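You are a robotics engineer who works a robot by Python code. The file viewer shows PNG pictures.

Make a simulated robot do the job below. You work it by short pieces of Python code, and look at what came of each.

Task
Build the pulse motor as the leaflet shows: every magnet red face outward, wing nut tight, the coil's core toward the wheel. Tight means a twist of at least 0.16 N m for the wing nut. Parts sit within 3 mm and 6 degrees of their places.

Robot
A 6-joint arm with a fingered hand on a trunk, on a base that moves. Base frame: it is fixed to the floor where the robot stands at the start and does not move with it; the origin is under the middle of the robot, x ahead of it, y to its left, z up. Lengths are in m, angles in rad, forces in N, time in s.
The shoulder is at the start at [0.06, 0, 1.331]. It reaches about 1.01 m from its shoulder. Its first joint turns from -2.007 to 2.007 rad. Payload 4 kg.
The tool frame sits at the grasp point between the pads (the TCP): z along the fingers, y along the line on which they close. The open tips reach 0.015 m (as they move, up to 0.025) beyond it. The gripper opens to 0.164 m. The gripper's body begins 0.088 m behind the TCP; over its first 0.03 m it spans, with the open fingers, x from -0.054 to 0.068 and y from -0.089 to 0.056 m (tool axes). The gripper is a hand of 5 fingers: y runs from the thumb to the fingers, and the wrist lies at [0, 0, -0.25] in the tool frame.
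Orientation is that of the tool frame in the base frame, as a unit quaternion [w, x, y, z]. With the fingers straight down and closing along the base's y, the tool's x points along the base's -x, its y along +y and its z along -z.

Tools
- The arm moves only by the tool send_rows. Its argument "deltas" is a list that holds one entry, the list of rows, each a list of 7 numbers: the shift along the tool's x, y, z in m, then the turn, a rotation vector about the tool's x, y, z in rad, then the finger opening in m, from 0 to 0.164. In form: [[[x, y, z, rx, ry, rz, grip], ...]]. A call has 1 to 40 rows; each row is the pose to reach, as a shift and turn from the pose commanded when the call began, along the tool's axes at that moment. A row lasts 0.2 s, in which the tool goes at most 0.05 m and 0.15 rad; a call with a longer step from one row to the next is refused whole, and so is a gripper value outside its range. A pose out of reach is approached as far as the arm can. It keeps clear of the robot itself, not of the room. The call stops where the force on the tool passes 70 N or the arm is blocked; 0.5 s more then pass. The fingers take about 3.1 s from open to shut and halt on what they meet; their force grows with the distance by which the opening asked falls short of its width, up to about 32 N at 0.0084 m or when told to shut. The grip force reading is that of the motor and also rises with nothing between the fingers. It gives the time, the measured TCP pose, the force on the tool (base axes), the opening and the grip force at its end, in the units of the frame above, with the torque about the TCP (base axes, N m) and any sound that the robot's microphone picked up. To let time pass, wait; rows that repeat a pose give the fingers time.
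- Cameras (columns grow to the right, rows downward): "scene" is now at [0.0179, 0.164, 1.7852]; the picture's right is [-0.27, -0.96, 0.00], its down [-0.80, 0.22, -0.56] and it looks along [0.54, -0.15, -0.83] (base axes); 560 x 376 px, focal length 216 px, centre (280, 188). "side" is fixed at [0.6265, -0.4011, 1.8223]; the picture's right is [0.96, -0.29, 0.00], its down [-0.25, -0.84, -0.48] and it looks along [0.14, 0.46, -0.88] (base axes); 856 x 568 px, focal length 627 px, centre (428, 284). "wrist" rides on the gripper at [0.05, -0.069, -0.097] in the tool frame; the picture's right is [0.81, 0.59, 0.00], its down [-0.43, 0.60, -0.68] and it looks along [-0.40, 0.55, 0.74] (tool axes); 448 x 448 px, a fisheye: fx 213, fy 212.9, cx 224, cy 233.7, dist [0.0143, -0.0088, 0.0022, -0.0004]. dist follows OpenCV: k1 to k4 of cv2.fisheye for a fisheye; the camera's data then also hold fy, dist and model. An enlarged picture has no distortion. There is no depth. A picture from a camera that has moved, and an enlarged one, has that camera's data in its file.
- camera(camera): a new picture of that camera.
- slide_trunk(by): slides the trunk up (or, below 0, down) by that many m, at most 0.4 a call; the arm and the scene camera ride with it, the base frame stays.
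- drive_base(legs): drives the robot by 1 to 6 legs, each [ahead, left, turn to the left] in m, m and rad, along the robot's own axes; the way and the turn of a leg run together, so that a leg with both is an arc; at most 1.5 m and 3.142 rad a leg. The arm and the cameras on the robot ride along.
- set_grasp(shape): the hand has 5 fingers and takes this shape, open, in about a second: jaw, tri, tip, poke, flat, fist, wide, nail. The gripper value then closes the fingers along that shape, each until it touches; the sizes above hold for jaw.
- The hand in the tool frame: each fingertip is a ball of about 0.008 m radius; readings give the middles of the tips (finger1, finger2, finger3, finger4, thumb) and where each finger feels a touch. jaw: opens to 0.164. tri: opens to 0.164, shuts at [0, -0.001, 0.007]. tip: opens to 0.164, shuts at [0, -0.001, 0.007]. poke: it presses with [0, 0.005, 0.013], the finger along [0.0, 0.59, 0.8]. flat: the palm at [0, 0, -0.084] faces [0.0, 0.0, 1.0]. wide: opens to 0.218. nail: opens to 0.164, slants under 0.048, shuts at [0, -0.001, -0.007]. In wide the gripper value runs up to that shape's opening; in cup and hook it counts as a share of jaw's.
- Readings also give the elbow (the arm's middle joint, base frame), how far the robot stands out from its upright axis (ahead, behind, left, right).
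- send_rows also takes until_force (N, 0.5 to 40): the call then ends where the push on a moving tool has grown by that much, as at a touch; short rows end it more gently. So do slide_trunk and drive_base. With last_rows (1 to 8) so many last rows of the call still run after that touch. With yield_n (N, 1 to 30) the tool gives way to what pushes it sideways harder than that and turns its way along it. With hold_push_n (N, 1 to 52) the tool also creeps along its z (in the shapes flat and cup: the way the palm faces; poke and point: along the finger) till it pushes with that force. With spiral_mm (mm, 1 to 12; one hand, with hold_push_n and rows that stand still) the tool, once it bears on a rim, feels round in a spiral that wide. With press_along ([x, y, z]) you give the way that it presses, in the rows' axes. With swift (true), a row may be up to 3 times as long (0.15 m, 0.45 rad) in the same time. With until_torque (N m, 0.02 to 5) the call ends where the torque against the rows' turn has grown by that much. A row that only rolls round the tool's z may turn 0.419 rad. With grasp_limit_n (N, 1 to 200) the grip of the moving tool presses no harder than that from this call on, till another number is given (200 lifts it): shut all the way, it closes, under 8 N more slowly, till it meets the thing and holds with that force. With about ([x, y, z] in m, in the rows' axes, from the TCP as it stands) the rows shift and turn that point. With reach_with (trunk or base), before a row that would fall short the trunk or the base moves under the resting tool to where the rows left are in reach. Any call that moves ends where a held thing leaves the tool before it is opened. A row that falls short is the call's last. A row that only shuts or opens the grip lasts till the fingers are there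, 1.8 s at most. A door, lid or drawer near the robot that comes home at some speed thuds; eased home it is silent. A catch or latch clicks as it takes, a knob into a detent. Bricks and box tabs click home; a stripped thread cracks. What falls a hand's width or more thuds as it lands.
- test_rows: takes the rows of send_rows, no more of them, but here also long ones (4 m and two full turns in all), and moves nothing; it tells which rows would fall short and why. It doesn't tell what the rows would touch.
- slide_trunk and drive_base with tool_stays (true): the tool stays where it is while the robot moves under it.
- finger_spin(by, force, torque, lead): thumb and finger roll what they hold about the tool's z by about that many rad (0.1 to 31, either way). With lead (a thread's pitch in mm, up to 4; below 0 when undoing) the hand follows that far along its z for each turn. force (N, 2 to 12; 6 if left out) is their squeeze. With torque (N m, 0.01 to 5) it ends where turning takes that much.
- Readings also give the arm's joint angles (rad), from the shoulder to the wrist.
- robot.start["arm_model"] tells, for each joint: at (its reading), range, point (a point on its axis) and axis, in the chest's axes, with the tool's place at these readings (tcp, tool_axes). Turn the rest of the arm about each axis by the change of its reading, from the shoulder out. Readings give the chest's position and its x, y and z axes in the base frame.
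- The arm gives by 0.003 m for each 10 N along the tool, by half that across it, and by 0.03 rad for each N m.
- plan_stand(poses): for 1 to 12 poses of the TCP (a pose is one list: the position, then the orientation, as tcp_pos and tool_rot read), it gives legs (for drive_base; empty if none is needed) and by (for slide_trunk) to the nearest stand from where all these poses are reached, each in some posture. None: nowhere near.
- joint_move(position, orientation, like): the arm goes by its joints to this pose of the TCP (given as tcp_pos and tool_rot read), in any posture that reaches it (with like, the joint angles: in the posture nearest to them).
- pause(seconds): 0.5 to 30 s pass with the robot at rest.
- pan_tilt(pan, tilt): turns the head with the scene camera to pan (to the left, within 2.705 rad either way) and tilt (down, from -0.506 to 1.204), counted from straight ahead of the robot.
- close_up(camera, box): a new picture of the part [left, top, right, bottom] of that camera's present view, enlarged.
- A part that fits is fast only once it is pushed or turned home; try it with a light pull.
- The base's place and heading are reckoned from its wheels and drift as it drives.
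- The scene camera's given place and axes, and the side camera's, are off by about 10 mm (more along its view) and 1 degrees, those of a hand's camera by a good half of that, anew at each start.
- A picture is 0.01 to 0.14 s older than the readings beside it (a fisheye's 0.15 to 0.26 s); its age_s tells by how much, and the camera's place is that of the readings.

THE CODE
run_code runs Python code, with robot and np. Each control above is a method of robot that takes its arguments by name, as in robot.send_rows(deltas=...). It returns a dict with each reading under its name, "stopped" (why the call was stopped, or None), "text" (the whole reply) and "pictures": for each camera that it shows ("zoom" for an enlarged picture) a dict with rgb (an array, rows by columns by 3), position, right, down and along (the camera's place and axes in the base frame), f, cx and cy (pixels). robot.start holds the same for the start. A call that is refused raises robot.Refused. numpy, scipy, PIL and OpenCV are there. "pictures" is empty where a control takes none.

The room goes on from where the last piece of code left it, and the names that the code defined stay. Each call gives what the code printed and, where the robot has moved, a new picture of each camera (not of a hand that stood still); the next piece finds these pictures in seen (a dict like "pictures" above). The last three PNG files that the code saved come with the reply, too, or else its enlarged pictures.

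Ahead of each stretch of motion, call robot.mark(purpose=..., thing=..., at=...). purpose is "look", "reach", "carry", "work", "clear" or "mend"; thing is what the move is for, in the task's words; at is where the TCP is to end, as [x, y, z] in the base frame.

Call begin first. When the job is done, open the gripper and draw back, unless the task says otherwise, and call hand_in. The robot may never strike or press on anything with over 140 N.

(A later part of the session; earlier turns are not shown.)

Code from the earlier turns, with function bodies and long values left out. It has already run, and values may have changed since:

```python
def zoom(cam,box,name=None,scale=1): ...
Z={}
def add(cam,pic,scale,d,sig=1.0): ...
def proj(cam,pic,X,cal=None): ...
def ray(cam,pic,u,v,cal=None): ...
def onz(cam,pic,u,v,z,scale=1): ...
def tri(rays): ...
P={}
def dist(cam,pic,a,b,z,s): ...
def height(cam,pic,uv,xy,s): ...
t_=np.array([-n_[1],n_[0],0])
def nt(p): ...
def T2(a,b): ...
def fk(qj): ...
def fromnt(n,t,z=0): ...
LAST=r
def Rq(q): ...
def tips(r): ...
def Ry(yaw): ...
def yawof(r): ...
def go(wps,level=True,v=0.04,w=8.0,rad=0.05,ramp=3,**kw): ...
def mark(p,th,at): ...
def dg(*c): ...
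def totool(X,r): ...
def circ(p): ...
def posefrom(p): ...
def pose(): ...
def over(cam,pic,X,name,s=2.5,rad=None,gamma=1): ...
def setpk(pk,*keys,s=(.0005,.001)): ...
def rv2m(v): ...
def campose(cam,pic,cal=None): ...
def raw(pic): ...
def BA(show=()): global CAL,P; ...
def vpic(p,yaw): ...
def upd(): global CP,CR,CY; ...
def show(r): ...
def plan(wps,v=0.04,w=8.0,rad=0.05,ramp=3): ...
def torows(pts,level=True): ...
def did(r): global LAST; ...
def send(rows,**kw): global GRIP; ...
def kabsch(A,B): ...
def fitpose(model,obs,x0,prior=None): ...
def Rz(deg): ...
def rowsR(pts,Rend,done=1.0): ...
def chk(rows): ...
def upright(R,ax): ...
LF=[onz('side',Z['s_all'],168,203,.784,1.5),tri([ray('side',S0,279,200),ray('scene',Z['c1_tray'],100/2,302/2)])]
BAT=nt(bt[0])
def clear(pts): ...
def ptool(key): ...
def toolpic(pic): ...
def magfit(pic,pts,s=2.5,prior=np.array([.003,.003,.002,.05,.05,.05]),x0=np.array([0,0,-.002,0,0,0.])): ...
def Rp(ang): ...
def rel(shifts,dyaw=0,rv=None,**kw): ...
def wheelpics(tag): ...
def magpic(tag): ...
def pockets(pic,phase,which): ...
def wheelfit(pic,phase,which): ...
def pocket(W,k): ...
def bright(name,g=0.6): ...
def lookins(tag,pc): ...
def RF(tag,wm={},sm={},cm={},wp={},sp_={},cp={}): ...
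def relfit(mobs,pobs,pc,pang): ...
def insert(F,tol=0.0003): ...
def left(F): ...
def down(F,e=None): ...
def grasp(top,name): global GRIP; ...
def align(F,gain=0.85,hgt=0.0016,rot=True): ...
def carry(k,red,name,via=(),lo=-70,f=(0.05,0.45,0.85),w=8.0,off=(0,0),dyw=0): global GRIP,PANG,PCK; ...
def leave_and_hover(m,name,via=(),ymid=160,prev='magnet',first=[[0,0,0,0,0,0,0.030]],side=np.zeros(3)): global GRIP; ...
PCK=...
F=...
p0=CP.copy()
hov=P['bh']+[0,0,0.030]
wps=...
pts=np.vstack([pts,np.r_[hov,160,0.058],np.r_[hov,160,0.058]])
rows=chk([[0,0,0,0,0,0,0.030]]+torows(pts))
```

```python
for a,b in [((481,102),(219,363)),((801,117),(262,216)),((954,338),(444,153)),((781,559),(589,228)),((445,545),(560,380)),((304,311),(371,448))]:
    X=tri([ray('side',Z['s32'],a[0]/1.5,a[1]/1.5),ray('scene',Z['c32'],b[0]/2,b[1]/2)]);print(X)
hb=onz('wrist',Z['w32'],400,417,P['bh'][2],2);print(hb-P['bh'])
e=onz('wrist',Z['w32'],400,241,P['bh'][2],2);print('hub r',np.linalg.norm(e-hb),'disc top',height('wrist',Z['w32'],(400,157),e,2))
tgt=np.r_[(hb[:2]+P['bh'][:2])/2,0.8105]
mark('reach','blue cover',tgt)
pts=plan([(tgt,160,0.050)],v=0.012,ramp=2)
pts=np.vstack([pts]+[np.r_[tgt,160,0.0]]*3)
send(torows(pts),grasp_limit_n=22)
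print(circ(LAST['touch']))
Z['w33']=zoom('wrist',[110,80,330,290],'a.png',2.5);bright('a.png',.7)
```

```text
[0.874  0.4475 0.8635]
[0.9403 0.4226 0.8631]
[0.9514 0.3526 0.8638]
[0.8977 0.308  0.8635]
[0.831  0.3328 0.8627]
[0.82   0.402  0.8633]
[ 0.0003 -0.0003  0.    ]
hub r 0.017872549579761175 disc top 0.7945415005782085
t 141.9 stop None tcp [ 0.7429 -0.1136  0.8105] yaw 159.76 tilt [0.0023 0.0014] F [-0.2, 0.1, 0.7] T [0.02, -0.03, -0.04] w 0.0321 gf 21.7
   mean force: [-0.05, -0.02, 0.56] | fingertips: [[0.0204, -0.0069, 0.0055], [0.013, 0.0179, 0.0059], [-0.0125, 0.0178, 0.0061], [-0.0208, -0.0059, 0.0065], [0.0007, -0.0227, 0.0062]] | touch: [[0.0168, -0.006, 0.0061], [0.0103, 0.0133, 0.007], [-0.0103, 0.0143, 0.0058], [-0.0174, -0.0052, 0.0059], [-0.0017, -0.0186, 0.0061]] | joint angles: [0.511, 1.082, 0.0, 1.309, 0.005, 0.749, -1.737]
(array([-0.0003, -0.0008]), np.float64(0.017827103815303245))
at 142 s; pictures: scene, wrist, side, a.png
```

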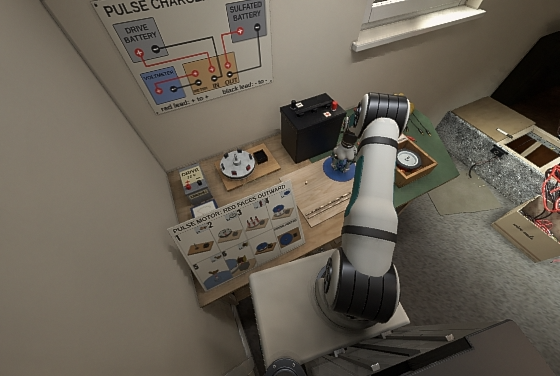

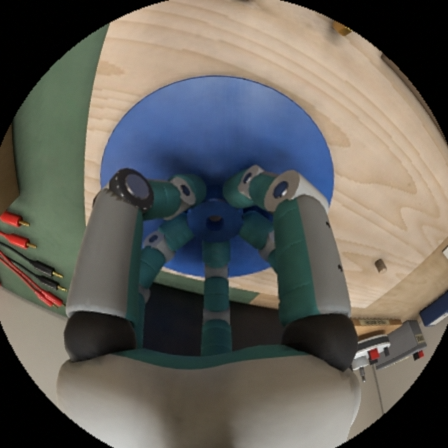

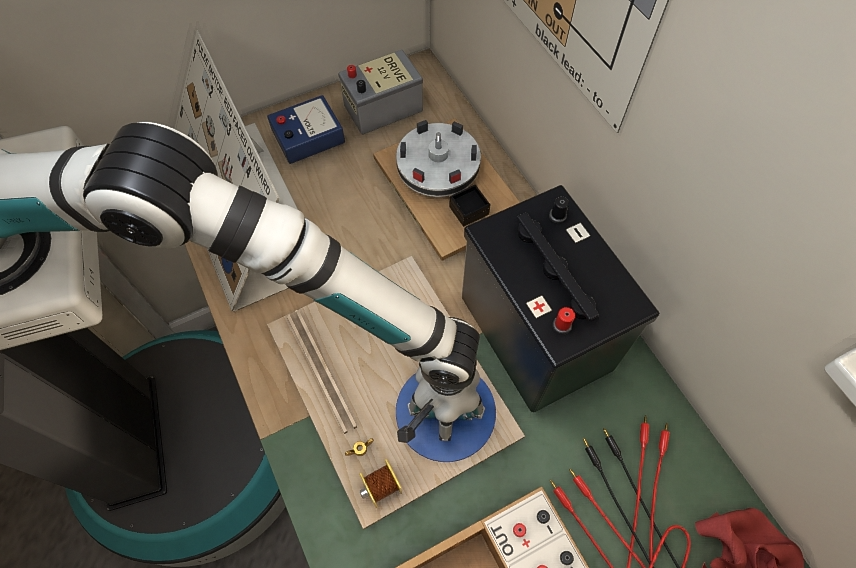

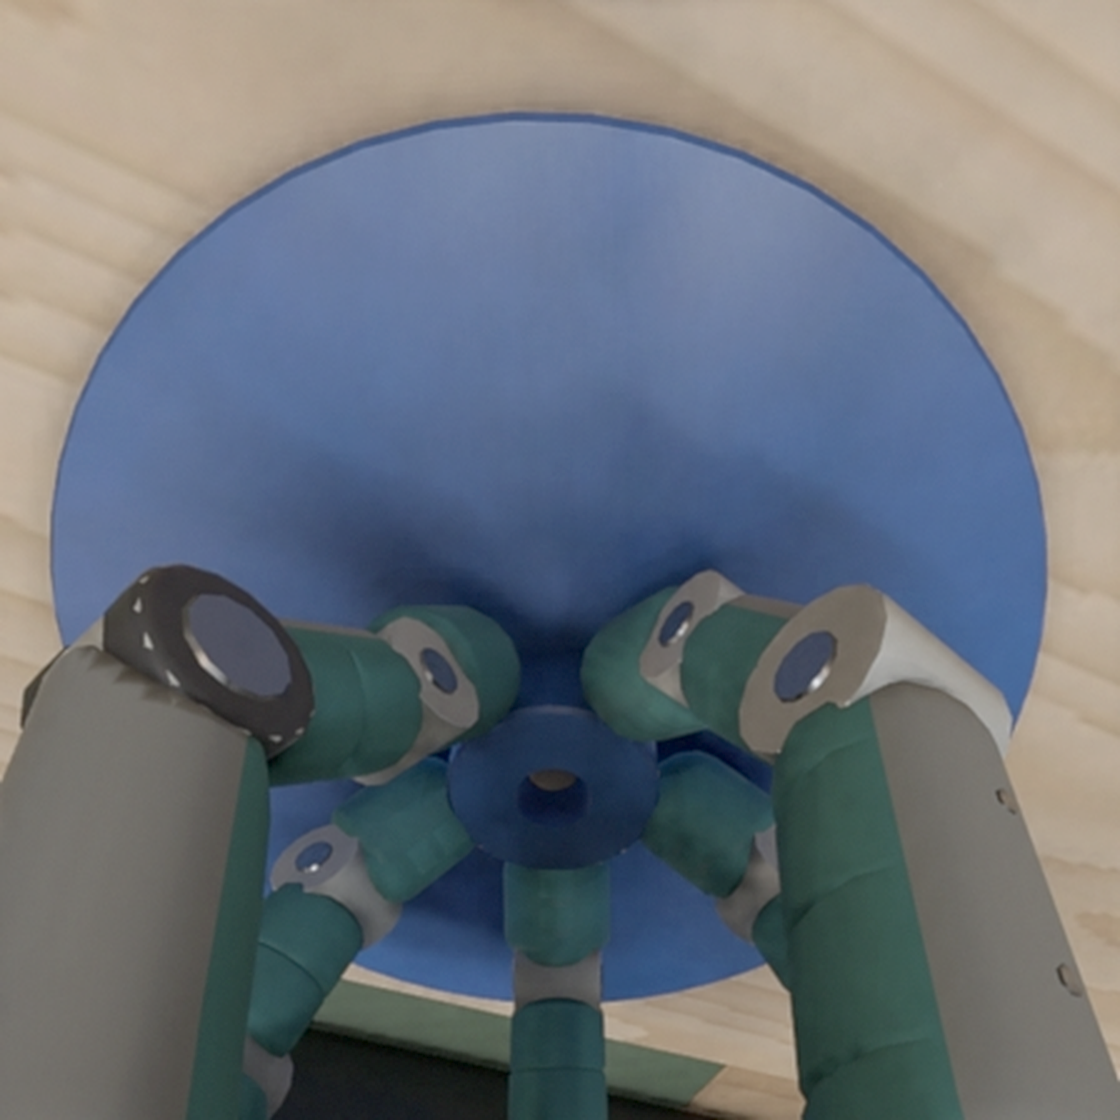

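```python
GRIP=0.0
sp=P['sp'];CZ0=CP[2];P33=CP.copy();R33=CR.copy()
tgt=np.r_[sp[:2],sp[2]+0.0075+(CP[2]-0.7885)]-Ry(139.5)@[-0.0003,-0.0008,0]
wps=[(CP+[0,0,0.07],160,0),(fromnt(0.70,-0.01,0.945),153,0),(tgt+fromnt(-0.01,-0.008,0.02),140,0),(tgt+[0,0,0.004],139.5,0)]
pts=plan(wps,v=0.036,rad=[0.035,0.08,0.02]);pts=np.vstack([pts]+[np.r_[tgt+[0,0,z],139.5,0] for z in (0.001,0,0)])
q=np.array([nt(p) for p in pts[:,:3]]);e=np.clip(q[:,:2],[0.826,-0.35],[1.03,-0.0875]);print(len(pts),clear(pts),'disc to battery',(np.linalg.norm(q[:,:2]-e,axis=1)-0.085).min());print(pts[:4])
mark('carry','blue cover',[sp[0],sp[1],0.887])
send(chk(torows(pts,level=False)))
Z['w34']=zoom('wrist',[110,80,330,290],'a.png',2.5);bright('a.png',.7)
Z['s34']=zoom('side',[385,85,495,195],'b.png',1.5);bright('b.png',.7)
Z['c34']=zoom('scene',[205,122,275,182],'c.png',2);bright('c.png',.6)
```

```text
23 [0.07  0.059] disc to battery 0.03797137875539998
[[  0.7429  -0.1136   0.8222 159.8043   0.    ]
 [  0.7429  -0.1136   0.8457 159.8829   0.    ]
 [  0.7403  -0.102    0.8777 159.6547   0.    ]
 [  0.7333  -0.071    0.8915 158.8038   0.    ]]
t 147.3 stop None tcp [0.8851 0.3781 0.9346] yaw 139.44 tilt [0.0054 0.0031] F [-1.0, 0.2, -2.0] T [0.0, 0.0, 0.0] w 0.0324 gf 21.8
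   fingertips: [[0.0204, -0.0069, 0.0055], [0.0131, 0.018, 0.0055], [-0.0129, 0.0185, 0.0067], [-0.0208, -0.0066, 0.006], [0.0007, -0.0227, 0.0062]] | touch: [[0.0154, -0.0061, 0.0059], [0.0105, 0.0134, 0.0058], [-0.0098, 0.0134, 0.0053], [-0.0175, -0.0052, 0.0052], [-0.0009, -0.0192, 0.0057]] | joint angles: [-0.255, 1.108, 0.0, 0.901, 0.002, 1.124, -0.613]
at 147 s; pictures: scene, wrist, side, a.png, b.png, c.png
```

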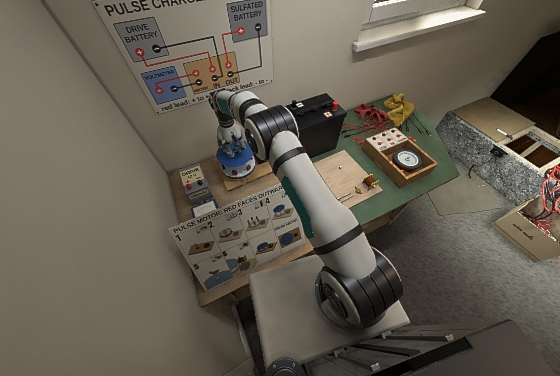

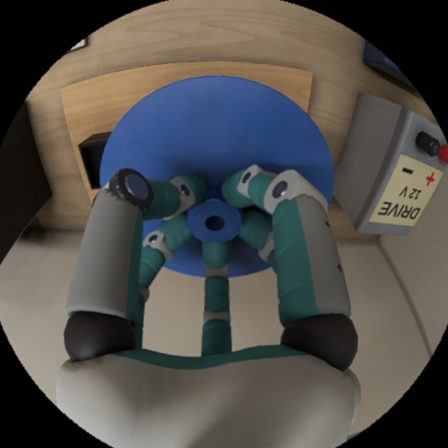

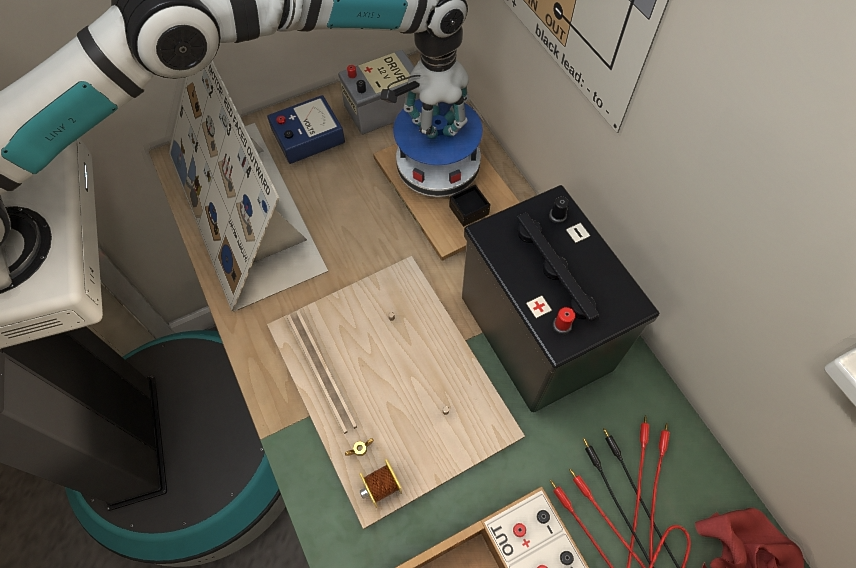

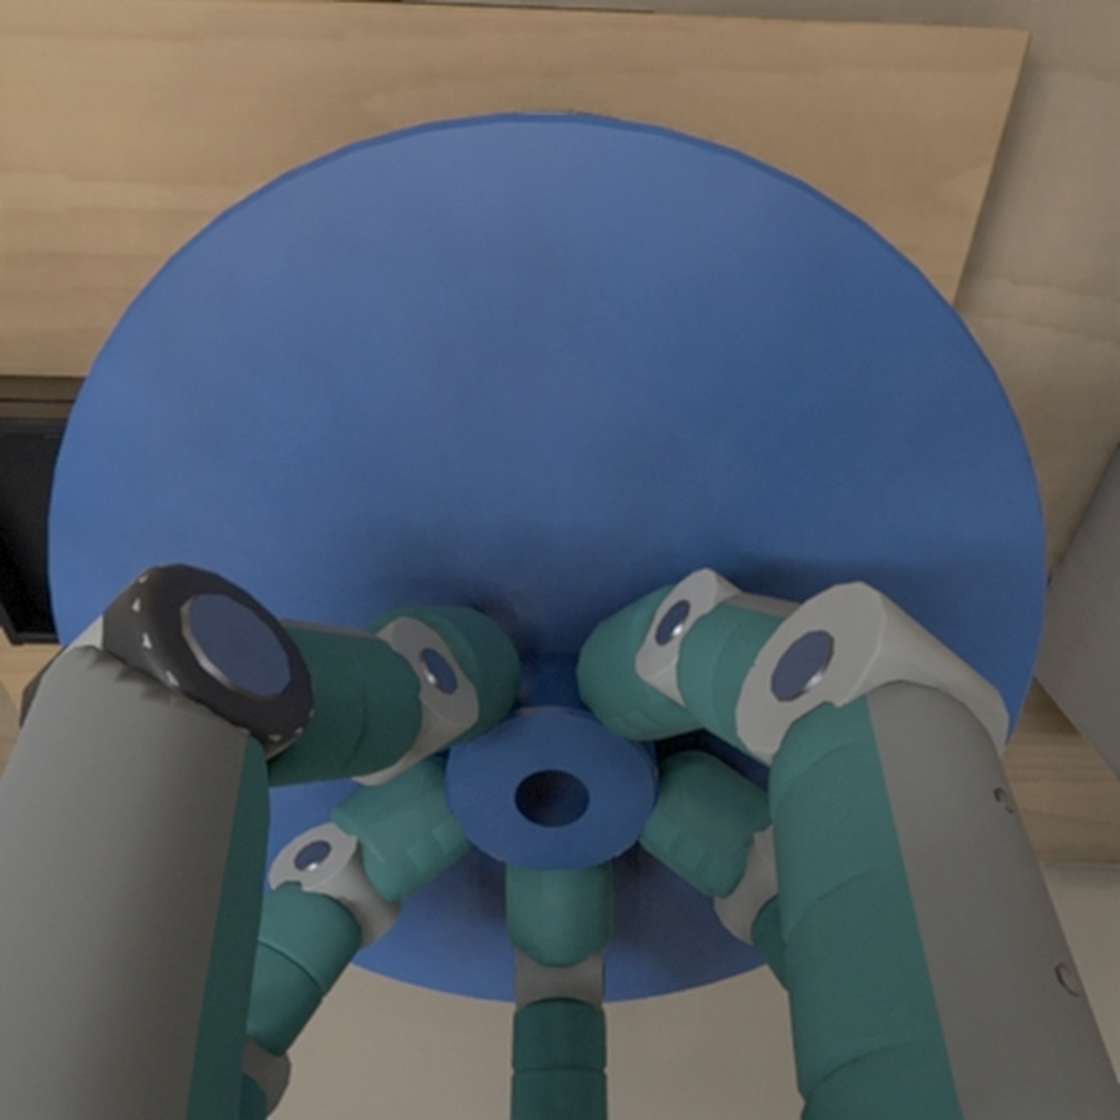

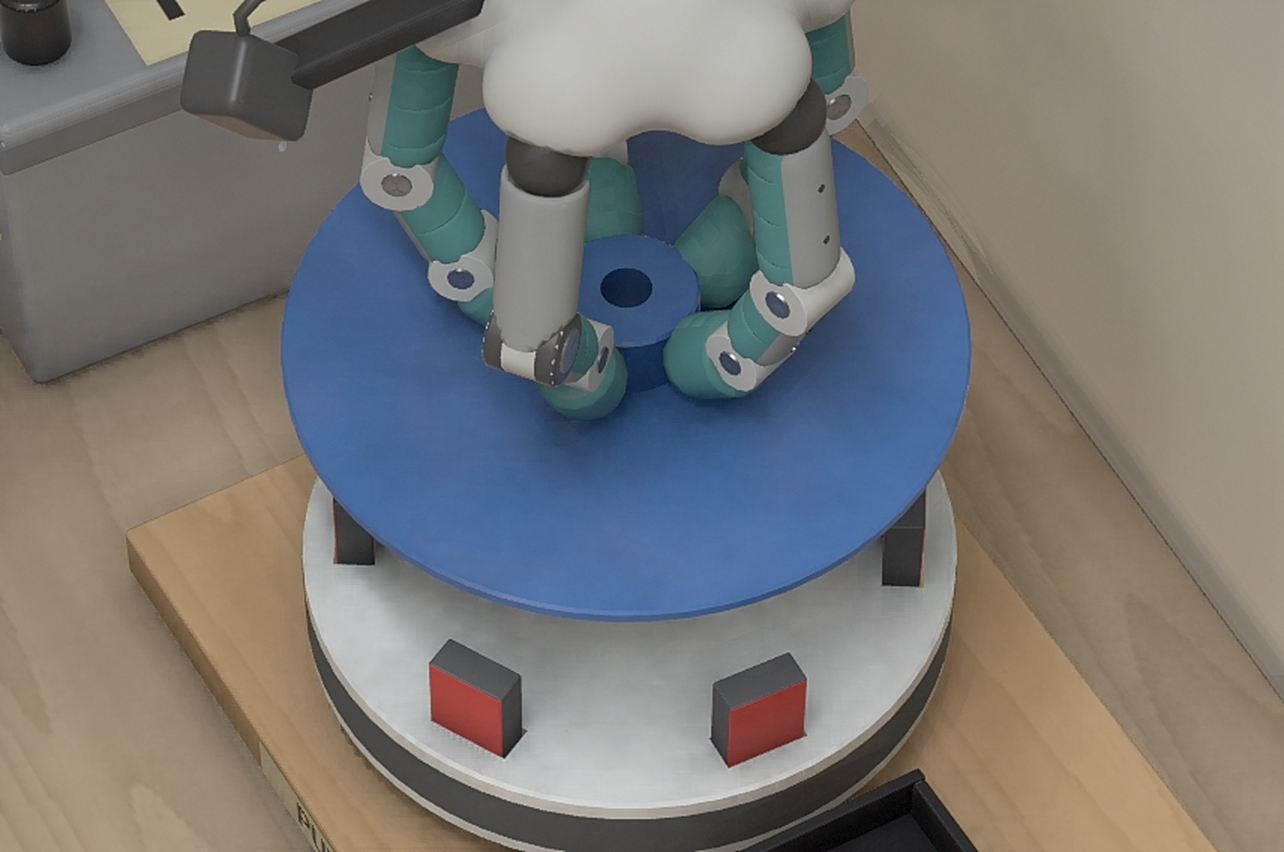

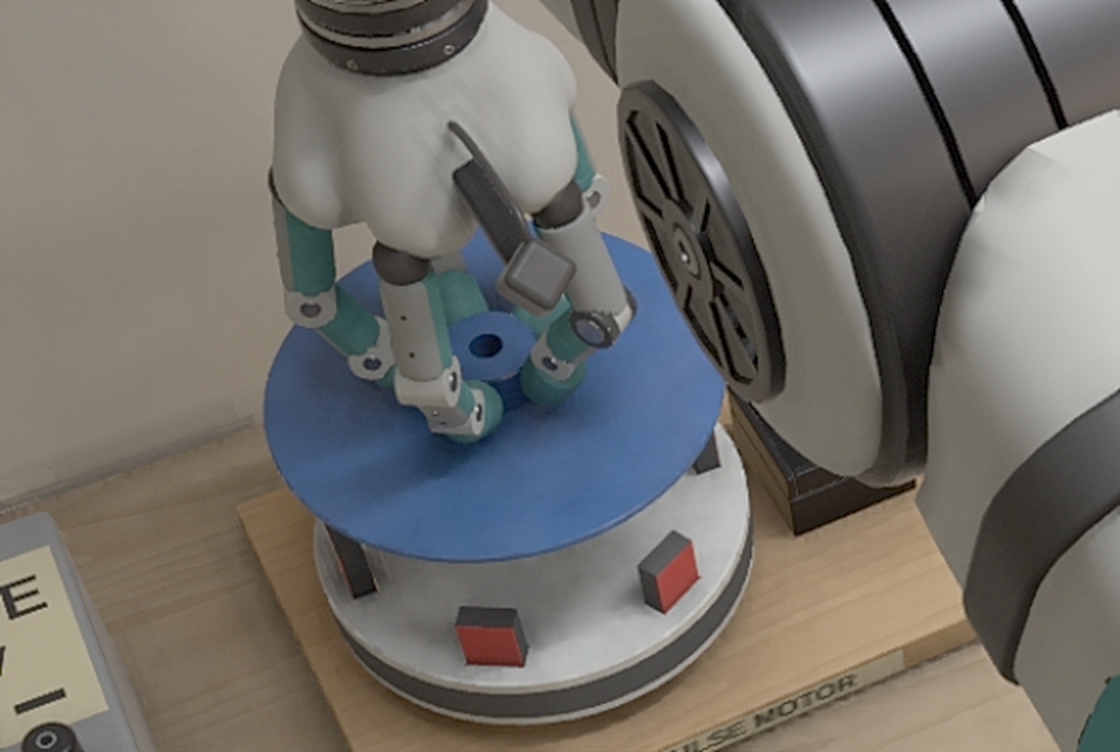

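```python
h=tri([ray('side',Z['s34'],626.5/1.5,287.5/1.5),ray('scene',Z['c34'],485.5/2,345.5/2)])
sp2=tri([ray('side',Z['s32'],627/1.5,199/1.5),ray('scene',Z['c32'],387/2,219.5/2)])
print(h,sp2,h-sp2,'miss',proj('side',Z['s34'],h)*1.5,proj('scene',Z['c34'],h)*2)
hw=onz('wrist',Z['w34'],551.5,798,CP[2]+(P['bh'][2]-CZ0),2.5);print('wrist',hw,hw-sp)
print('axis',CR@R33.T@[0,0,-1])
```

```text
[0.8844 0.3781 0.935 ] [0.8852 0.3775 0.9034] [-0.0008  0.0006  0.0316] miss [626.537 287.417] [485.5424 345.5438]
wrist [0.8845 0.3774 0.935 ] [-0.0009 -0.0002  0.032 ]
axis [ 0.0027  0.0026 -1.    ]
at 147 s; pictures: none, as the robot has not moved
```

```python
rel([[0.0008,-0.0004,-d] for d in (0.003,0.007,0.011,0.015,0.02,0.025,0.03,0.036,0.042,0.046,0.049,0.052)],until_force=4.0)
Z['w35']=zoom('wrist',[160,170,280,290],'a.png',2);bright('a.png',.7)
```

```text
t 150.5 stop stopped in row 12: the force on the tool changed by as much as was asked; the commanded pose now lies on the row's line, as far along as the tool got tcp [0.8856 0.3778 0.8854] yaw 139.42 tilt [0.0063 0.0029] F [1.2, 0.2, -0.7] T [-0.02, -0.04, 0.01] w 0.0326 gf 21.8
   fingertips: [[0.0204, -0.0069, 0.0055], [0.0138, 0.0174, 0.0066], [-0.0134, 0.0176, 0.0066], [-0.0208, -0.0066, 0.006], [0.0007, -0.0227, 0.0062]] | touch: [[0.0157, -0.0053, 0.0058], [0.0092, 0.0142, 0.0062], [-0.01, 0.0129, 0.0056], [-0.0171, -0.0059, 0.0054], [-0.0007, -0.0183, 0.0061]] | joint angles: [-0.255, 1.189, 0.0, 0.876, 0.002, 1.068, -0.613] | stopped in row 12: the force on the tool changed by as much as was asked; the commanded pose now lies on the row's line, as far along as the tool got
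   moved mm [  0.5   -0.25 -49.22]
at 150 s; pictures: scene, wrist, side, a.png
```

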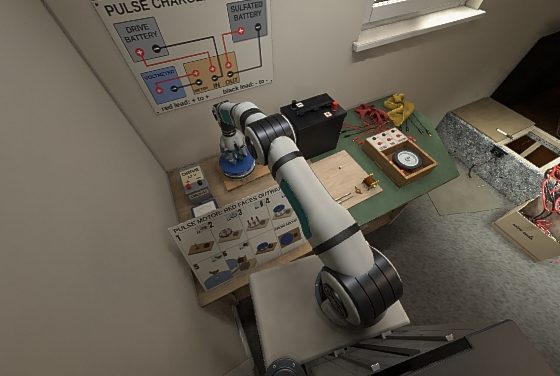

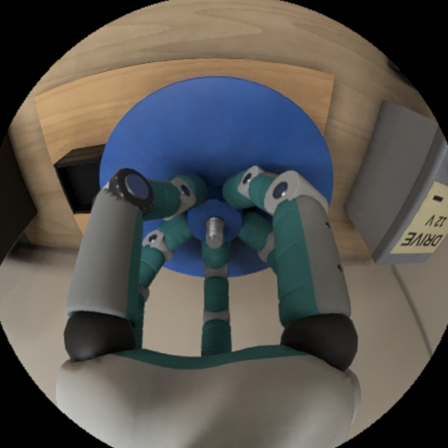

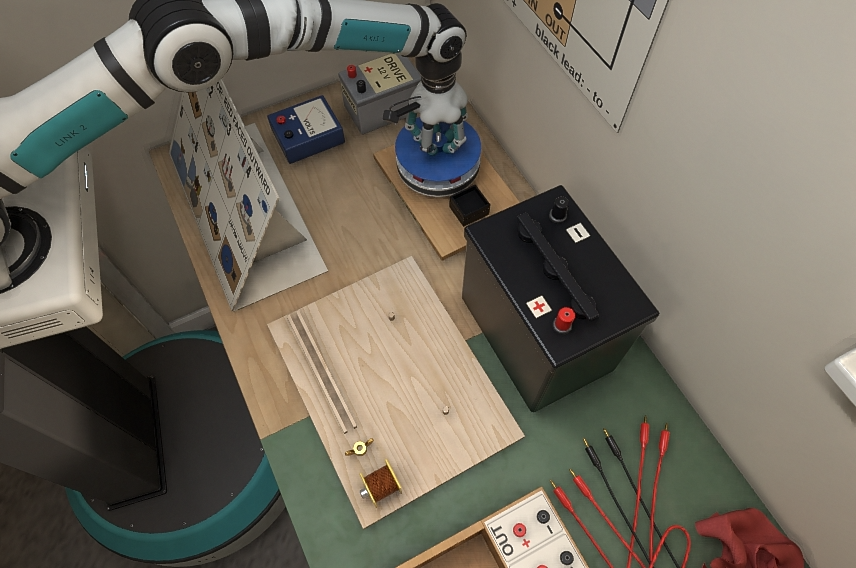

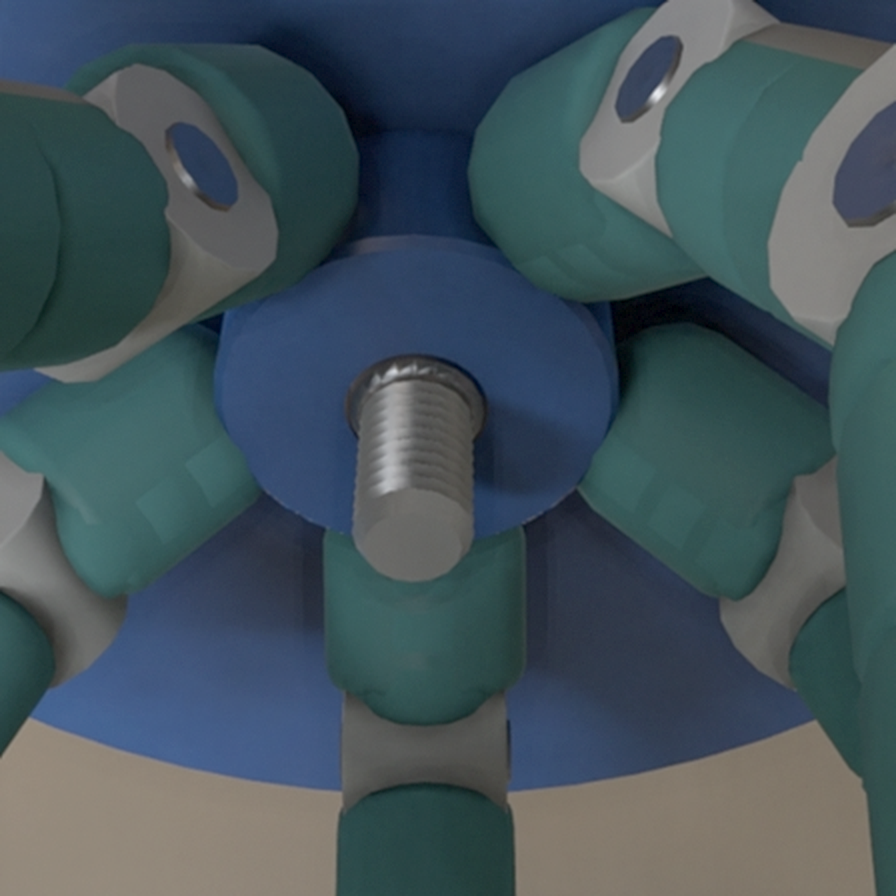

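```python
print('nut',nt(P['nut']),[ (k,nt(P[k])-nt(P['nut'])) for k in ['c_fp','c_bp','c_fm','c_bm']])
print('wall',nt(onz('side',Z['s_base'],680,0,.784,1.5)),nt(onz('side',Z['s_base'],1020,465,.784,1.5)))
print('drive',nt(onz('side',Z['s34'],40,383,.784,1.5)),nt(onz('side',Z['s23'],505,128,.784,1.5)))
p0=CP.copy()
mark('clear','blue cover',p0+[0,0,.06])
GRIP=0.05
pts=plan([(p0+[0,0,0.06],CY,0.06)],v=0.025,ramp=2)
send([[0,0,0,0,0,0,0.05]]+torows(pts))
mark('reach','wing nut',P['nut'])
did(robot.set_grasp(shape='tip'));GRIP=0.164
Z['s36']=zoom('side',[355,50,520,210],'b.png',1.5)
```

```text
nut [ 0.5485 -0.2525  0.8015] [('c_fp', array([-0.0173, -0.0454,  0.0368])), ('c_bp', array([ 0.0266, -0.0459,  0.0367])), ('c_fm', array([-0.018 , -0.0939,  0.0367])), ('c_bm', array([ 0.026 , -0.0942,  0.0368]))]
wall [1.1037 0.2904 0.784 ] [1.0939 0.0393 0.784 ]
drive [0.8539 0.3569 0.784 ] [0.9995 0.3508 0.784 ]
t 152.7 stop None tcp [0.8845 0.3784 0.946 ] yaw 139.48 tilt [ 0.0016 -0.0077] F [-0.3, -0.4, -0.3] T [-0.01, 0.0, 0.02] w 0.0597 gf 0.0
   fingertips: [[0.0363, -0.0126, 0.0063], [0.0218, 0.0314, 0.0072], [-0.0218, 0.0294, 0.0055], [-0.0363, -0.0116, 0.0057], [0.0001, -0.0384, 0.0077]] | joint angles: [-0.258, 1.096, 0.0, 0.892, -0.007, 1.15, -0.606]
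t 153.6 stop None tcp [0.8845 0.3783 0.9457] yaw 139.48 tilt [ 0.001  -0.0079] F [-0.3, -0.3, 0.4] T [-0.01, 0.03, 0.0] w 0.1574 gf 0.0
   fingertips: [[0.11, -0.0365, -0.008], [0.0527, 0.0726, 0.0069], [-0.0527, 0.0718, 0.007], [-0.111, -0.0358, -0.0087], [-0.0004, -0.0891, 0.007]] | joint angles: [-0.258, 1.098, 0.0, 0.892, -0.007, 1.15, -0.606]
at 154 s; pictures: scene, wrist, side, b.png
```

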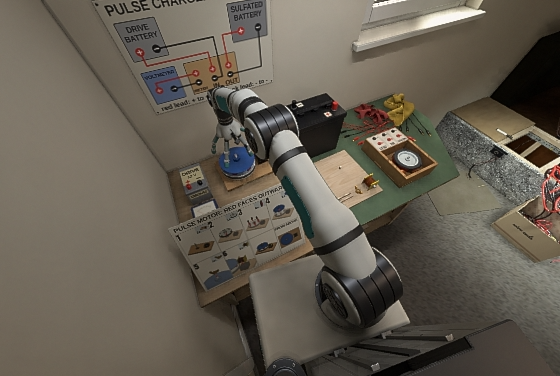

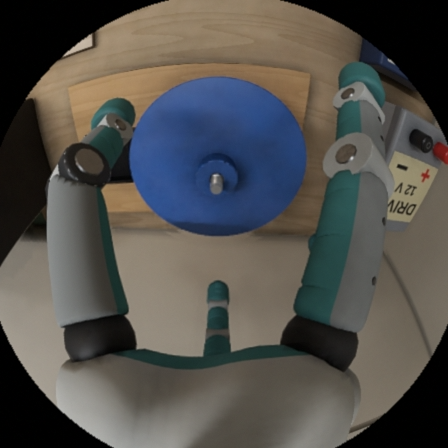

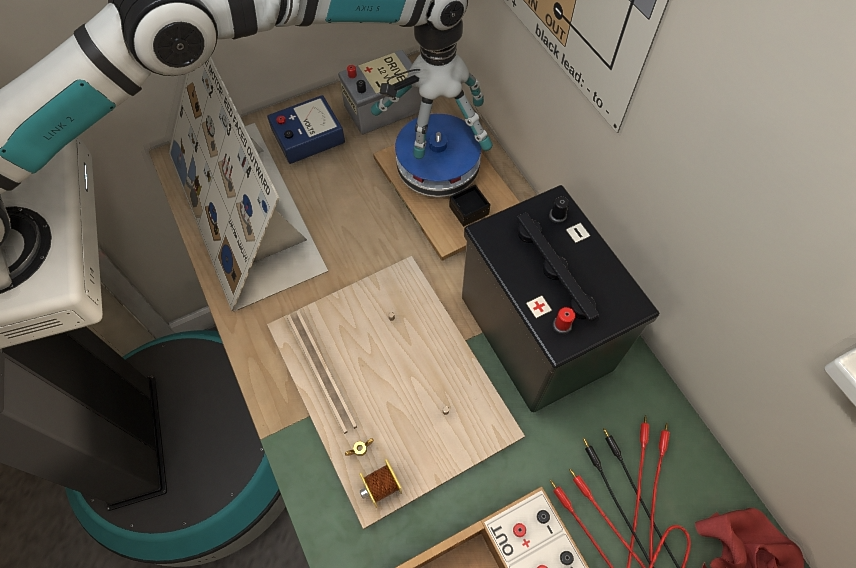

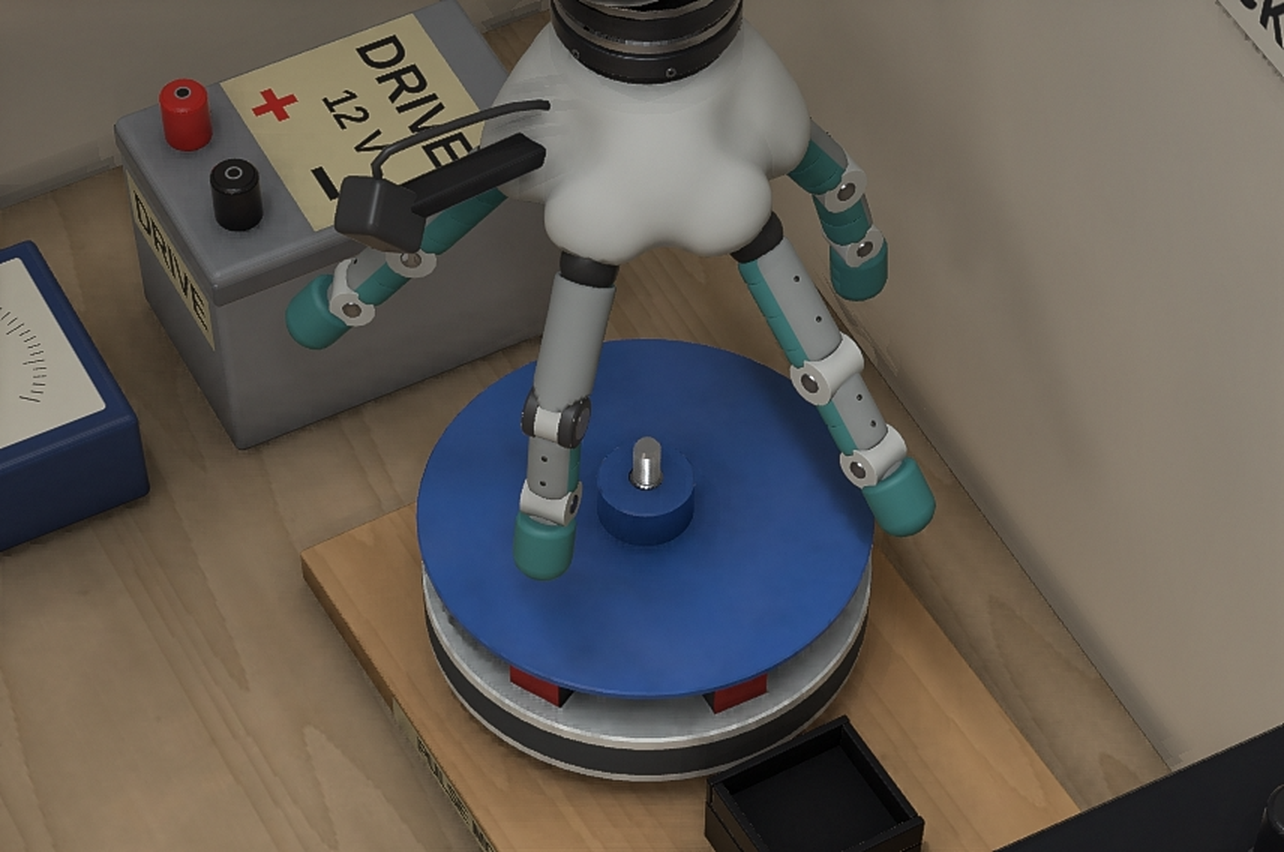

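```python
def clear2(pts):
    out=[];la,lb=nt(LF[0]),nt(LF[1])
    for x in pts:
        R=Ry(x[3]);g=[9,9];r=0.008+x[4]/2
        for loc,rad in [((0.05,-0.069,-0.105),0.027),((0,0,-0.11),0.058),((0,0,-0.045),0.062+0.2*max(0,x[4]-.03)),((0,0,-0.25),0.055),((.113,-.037,-.01),.012),((-.113,-.037,-.01),.012),((0,-r,0.007),.011),((.588*r,.809*r,.007),.011),((-.588*r,.809*r,.007),.011)]:
            c=nt(x[:3]+R@np.array(loc));d=lb-la;u=np.clip(((c-la)[[0,2]]@d[[0,2]])/(d[[0,2]]@d[[0,2]]),0,1);e=la+u*d
            if c[1]>e[1]: e[1]=c[1]
            g[0]=min(g[0],np.linalg.norm(c-e)-rad)
            e=np.clip(c,[BAT[0]-.012,-0.35,0.7],[1.03,BAT[1],1.025]);g[1]=min(g[1],np.linalg.norm(c-e)-rad)
        out.append(g)
    return np.round(np.min(out,0),3)
YN=195.0
hov=np.r_[P['nut'][:2]+0.002*t_[:2],0.836]
wps=[(fromnt(0.68,0.01,0.94),168,0.085),(hov+fromnt(0.01,0.025,0.06),YN-2,0.032),(hov+[0,0,.004],YN,0.028)]
pts=plan(wps,rad=[0.09,0.04]);pts=np.vstack([pts,np.r_[hov,YN,0.028],np.r_[hov,YN,0.028]])
print(len(pts),clear2(pts))
assert clear2(pts).min()>0.03
send(chk(torows(pts)))
Z['w37']=zoom('wrist',[60,60,300,280],'a.png',2.5);bright('a.png',.7)
Z['s37']=zoom('side',[285,390,435,520],'b.png',1.5);bright('b.png',.7)
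Z['c37']=zoom('scene',[335,155,400,205],'c.png',2);bright('c.png',.6)
```

```text
20 [0.044 0.029]
Traceback (most recent call last):
  File "code84", line 17, in <module>
    assert clear2(pts).min()>0.03
           ^^^^^^^^^^^^^^^^^^^^^^
AssertionError
at 154 s; pictures: none, as the robot has not moved
```

```python
best=[]
for n0 in (0.67,0.69,0.71):
  for t0 in (-0.01,0.01,0.03):
    for ym in (125,139,150):
        wps=[(fromnt(n0,t0,0.94),ym,0.085),(hov+fromnt(0.01,0.025,0.06),YN-4,0.032),(hov+[0,0,.004],YN,0.028)]
        pts=plan(wps,rad=[0.07,0.04]);best.append((clear2(pts).min(),n0,t0,ym,len(pts)))
best.sort(reverse=True);print(best[:6])
_,n0,t0,ym,_=[b for b in best if b[3]>=139][0]
wps=[(fromnt(n0,t0,0.94),ym,0.085),(hov+fromnt(0.01,0.025,0.06),YN-4,0.032),(hov+[0,0,.004],YN,0.028)]
pts=plan(wps,rad=[0.07,0.04]);pts=np.vstack([pts,np.r_[hov,YN,0.028],np.r_[hov,YN,0.028]])
print(len(pts),clear2(pts))
assert clear2(pts).min()>0.03
send(chk(torows(pts)))
Z['w37']=zoom('wrist',[60,60,300,280],'a.png',2.5);bright('a.png',.7)
Z['s37']=zoom('side',[285,390,435,520],'b.png',1.5);bright('b.png',.7)
Z['c37']=zoom('scene',[335,155,400,205],'c.png',2);bright('c.png',.6)
```

```text
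[(np.float64(0.034), 0.71, 0.03, 139, 19), (np.float64(0.032), 0.69, 0.01, 139, 18), (np.float64(0.031), 0.71, 0.01, 125, 19), (np.float64(0.03), 0.69, -0.01, 125, 20), (np.float64(0.029), 0.71, 0.03, 150, 19), (np.float64(0.028), 0.67, -0.01, 125, 20)]
21 [0.037 0.034]
t 159.0 stop None tcp [ 0.5898 -0.1311  0.8359] yaw 195.37 tilt [-0.0063  0.0047] F [-0.2, 0.8, -0.6] T [-0.03, 0.0, 0.05] w 0.0291 gf 0.0
   fingertips: [[0.1129, -0.0374, -0.011], [0.0128, 0.0185, 0.0074], [-0.013, 0.0183, 0.0073], [-0.1113, -0.0362, -0.0101], [-0.0006, -0.0217, 0.006]] | joint angles: [0.682, 0.806, 0.0, 1.806, 0.002, 0.534, -2.525]
at 159 s; pictures: scene, wrist, side, a.png, b.png, c.png
```

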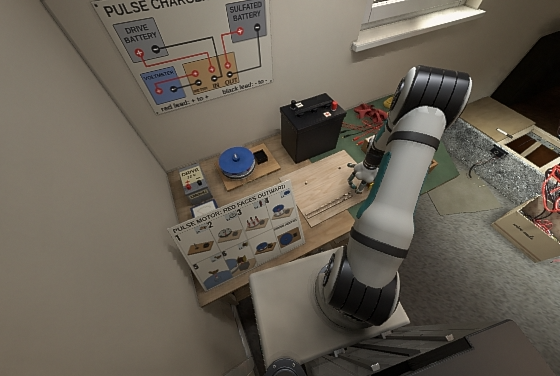

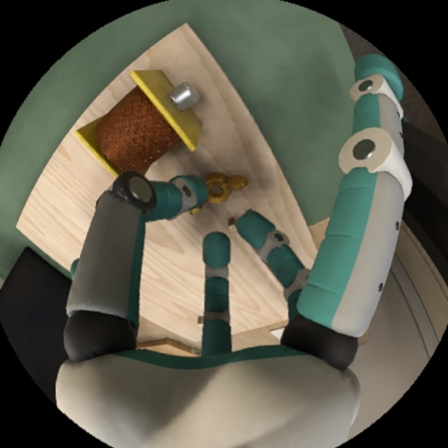

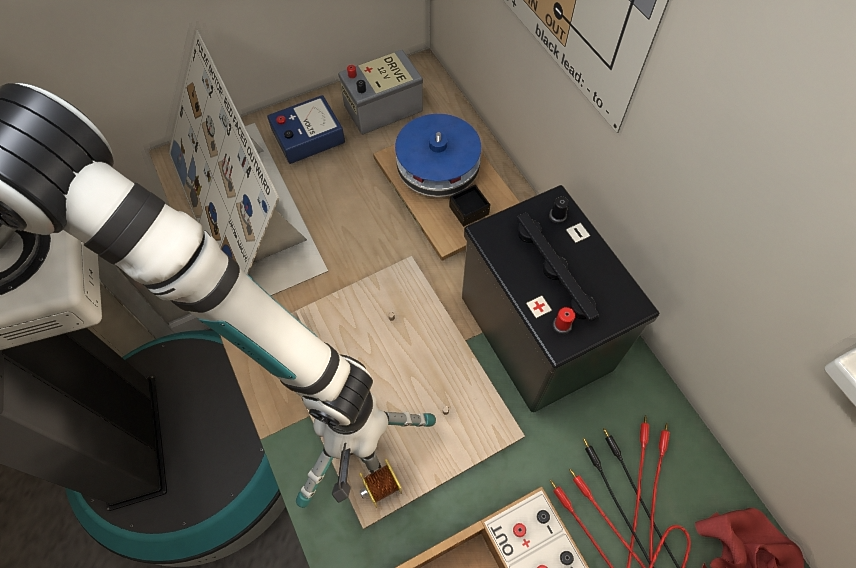

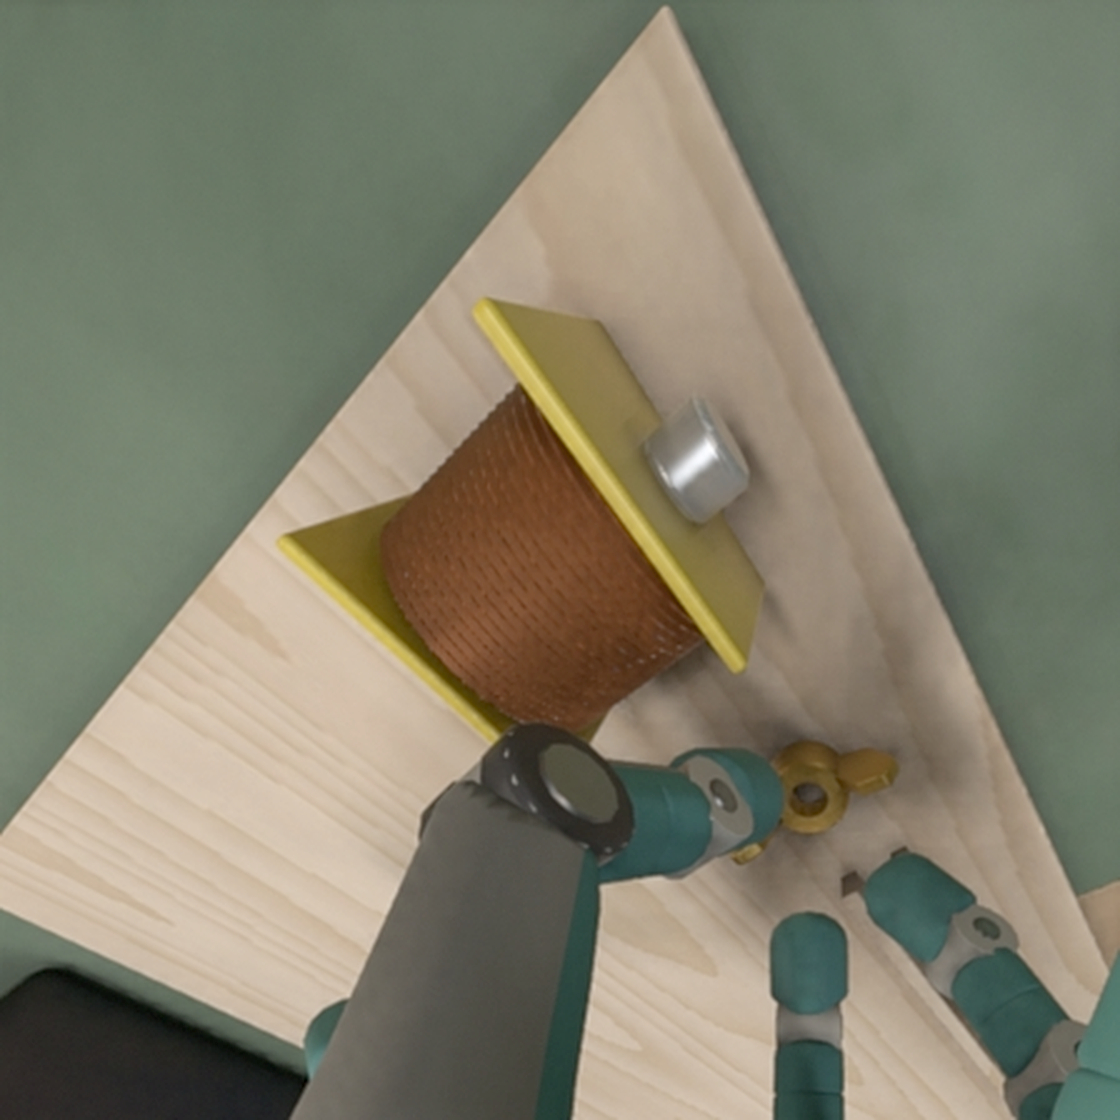

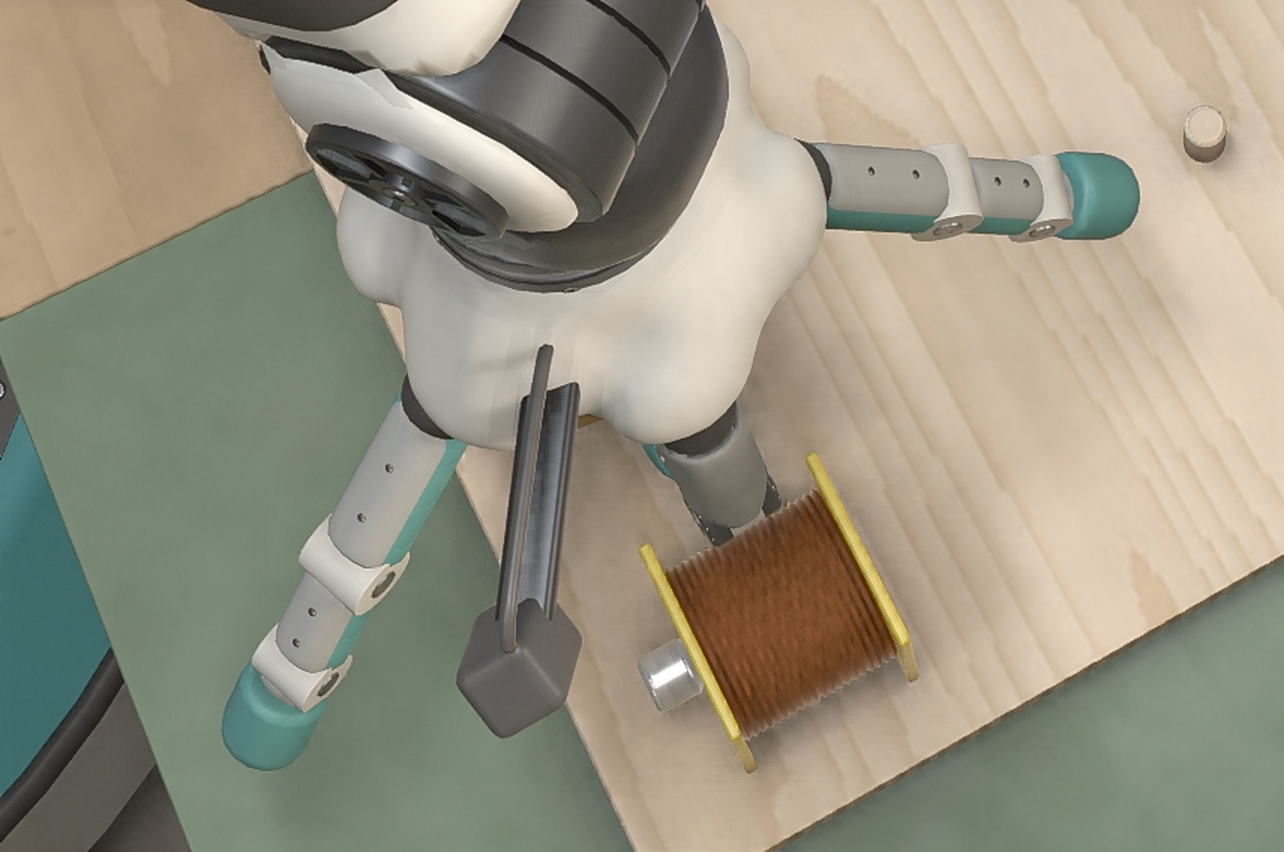

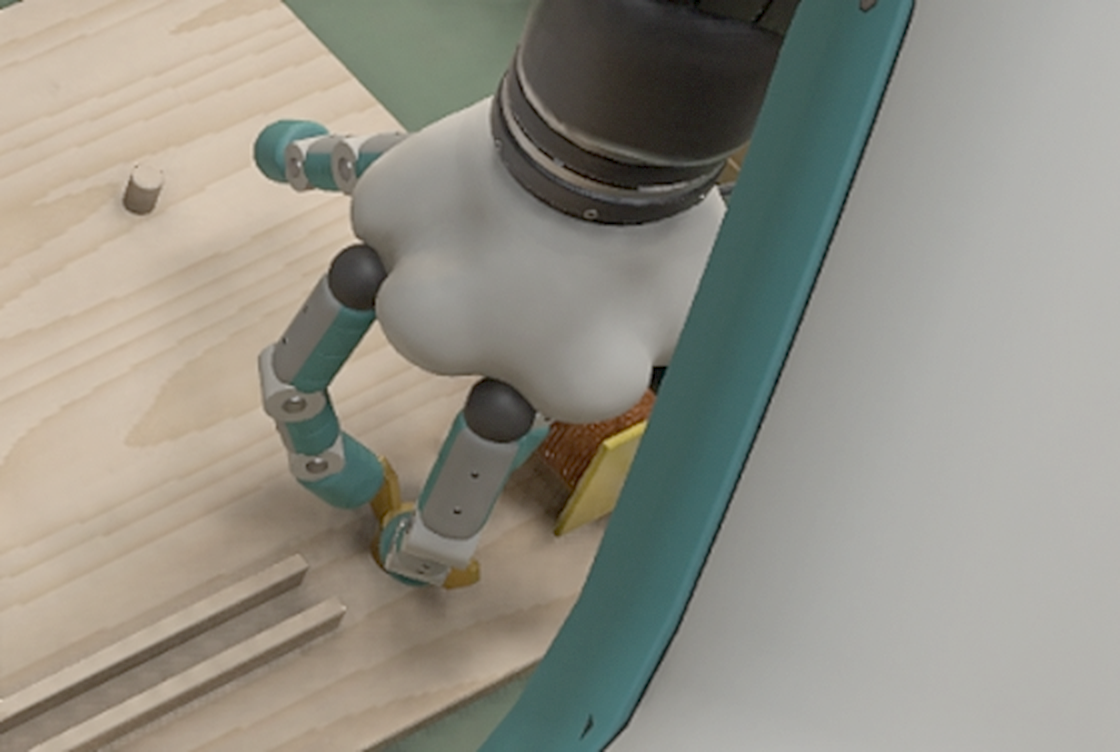

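```python
tp=toolpic(Z['w37'])
def onx(pic,uv,x,s):
    c,d=ray('wrist',pic,uv[0]/s,uv[1]/s);return c+d*(x-c[0])/d[0]
pip=onx(tp,(580,782),0.0108,2.5);dip=onx(tp,(722,796),0.0085,2.5);print(pip,dip)
print('ref',onx(toolpic(Z['w4']),(141,553),0.0108,2.5),onx(toolpic(Z['w4']),(396,598),0.0085,2.5))
Z['w37n']=zoom('wrist',[185,155,260,230],'a.png',2);bright('a.png',.7)
nh=onz('wrist',Z['w37'],808,798,P['nut'][2],2.5);print(nh-P['nut'],(nh-CP)@CR)
cc=np.mean([P[k] for k in ['c_fp','c_bp','c_fm','c_bm']],0);cc[2]=(cc[2]+0.7885)/2;print(cc)
cq=nt(cc)-nt(P['nut'])
for off in (0,0.002,0.004):
  for z in (0.804,0.806):
    a=np.array([off+dip[1],z-dip[2]]);b=np.array([off+pip[1],z-pip[2]]);c=np.array([cq[1],cc[2]])
    u=np.clip((c-a)@(b-a)/((b-a)@(b-a)),0,1);print(off,z,'mid',np.linalg.norm(a+u*(b-a)-c)-0.0215-0.009,'pip',np.linalg.norm(b-c)-0.0215-0.011)
```

```text
[ 0.0108 -0.0551 -0.0411] [ 0.0085 -0.0339 -0.014 ]
ref [ 0.0108 -0.0567 -0.0414] [ 0.0085 -0.0336 -0.0148]
[-0.0002  0.      0.    ] [ 0.0013 -0.0018  0.0344]
[ 0.6078 -0.2004  0.8134]
0 0.804 mid 0.0006800469791704063 pip 0.0025314386750314825
0 0.806 mid 0.0019098253266572694 pip 0.004354633503195291
0.002 0.804 mid 0.002257274044640831 pip 0.003420485278149119
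0.002 0.806 mid 0.0034870523921276906 pip 0.005200710571951834
0.004 0.804 mid 0.0038345011101112454 pip 0.004396623552744814
0.004 0.806 mid 0.005064279457598105 pip 0.006131892842641259
at 159 s; pictures: a.png
```

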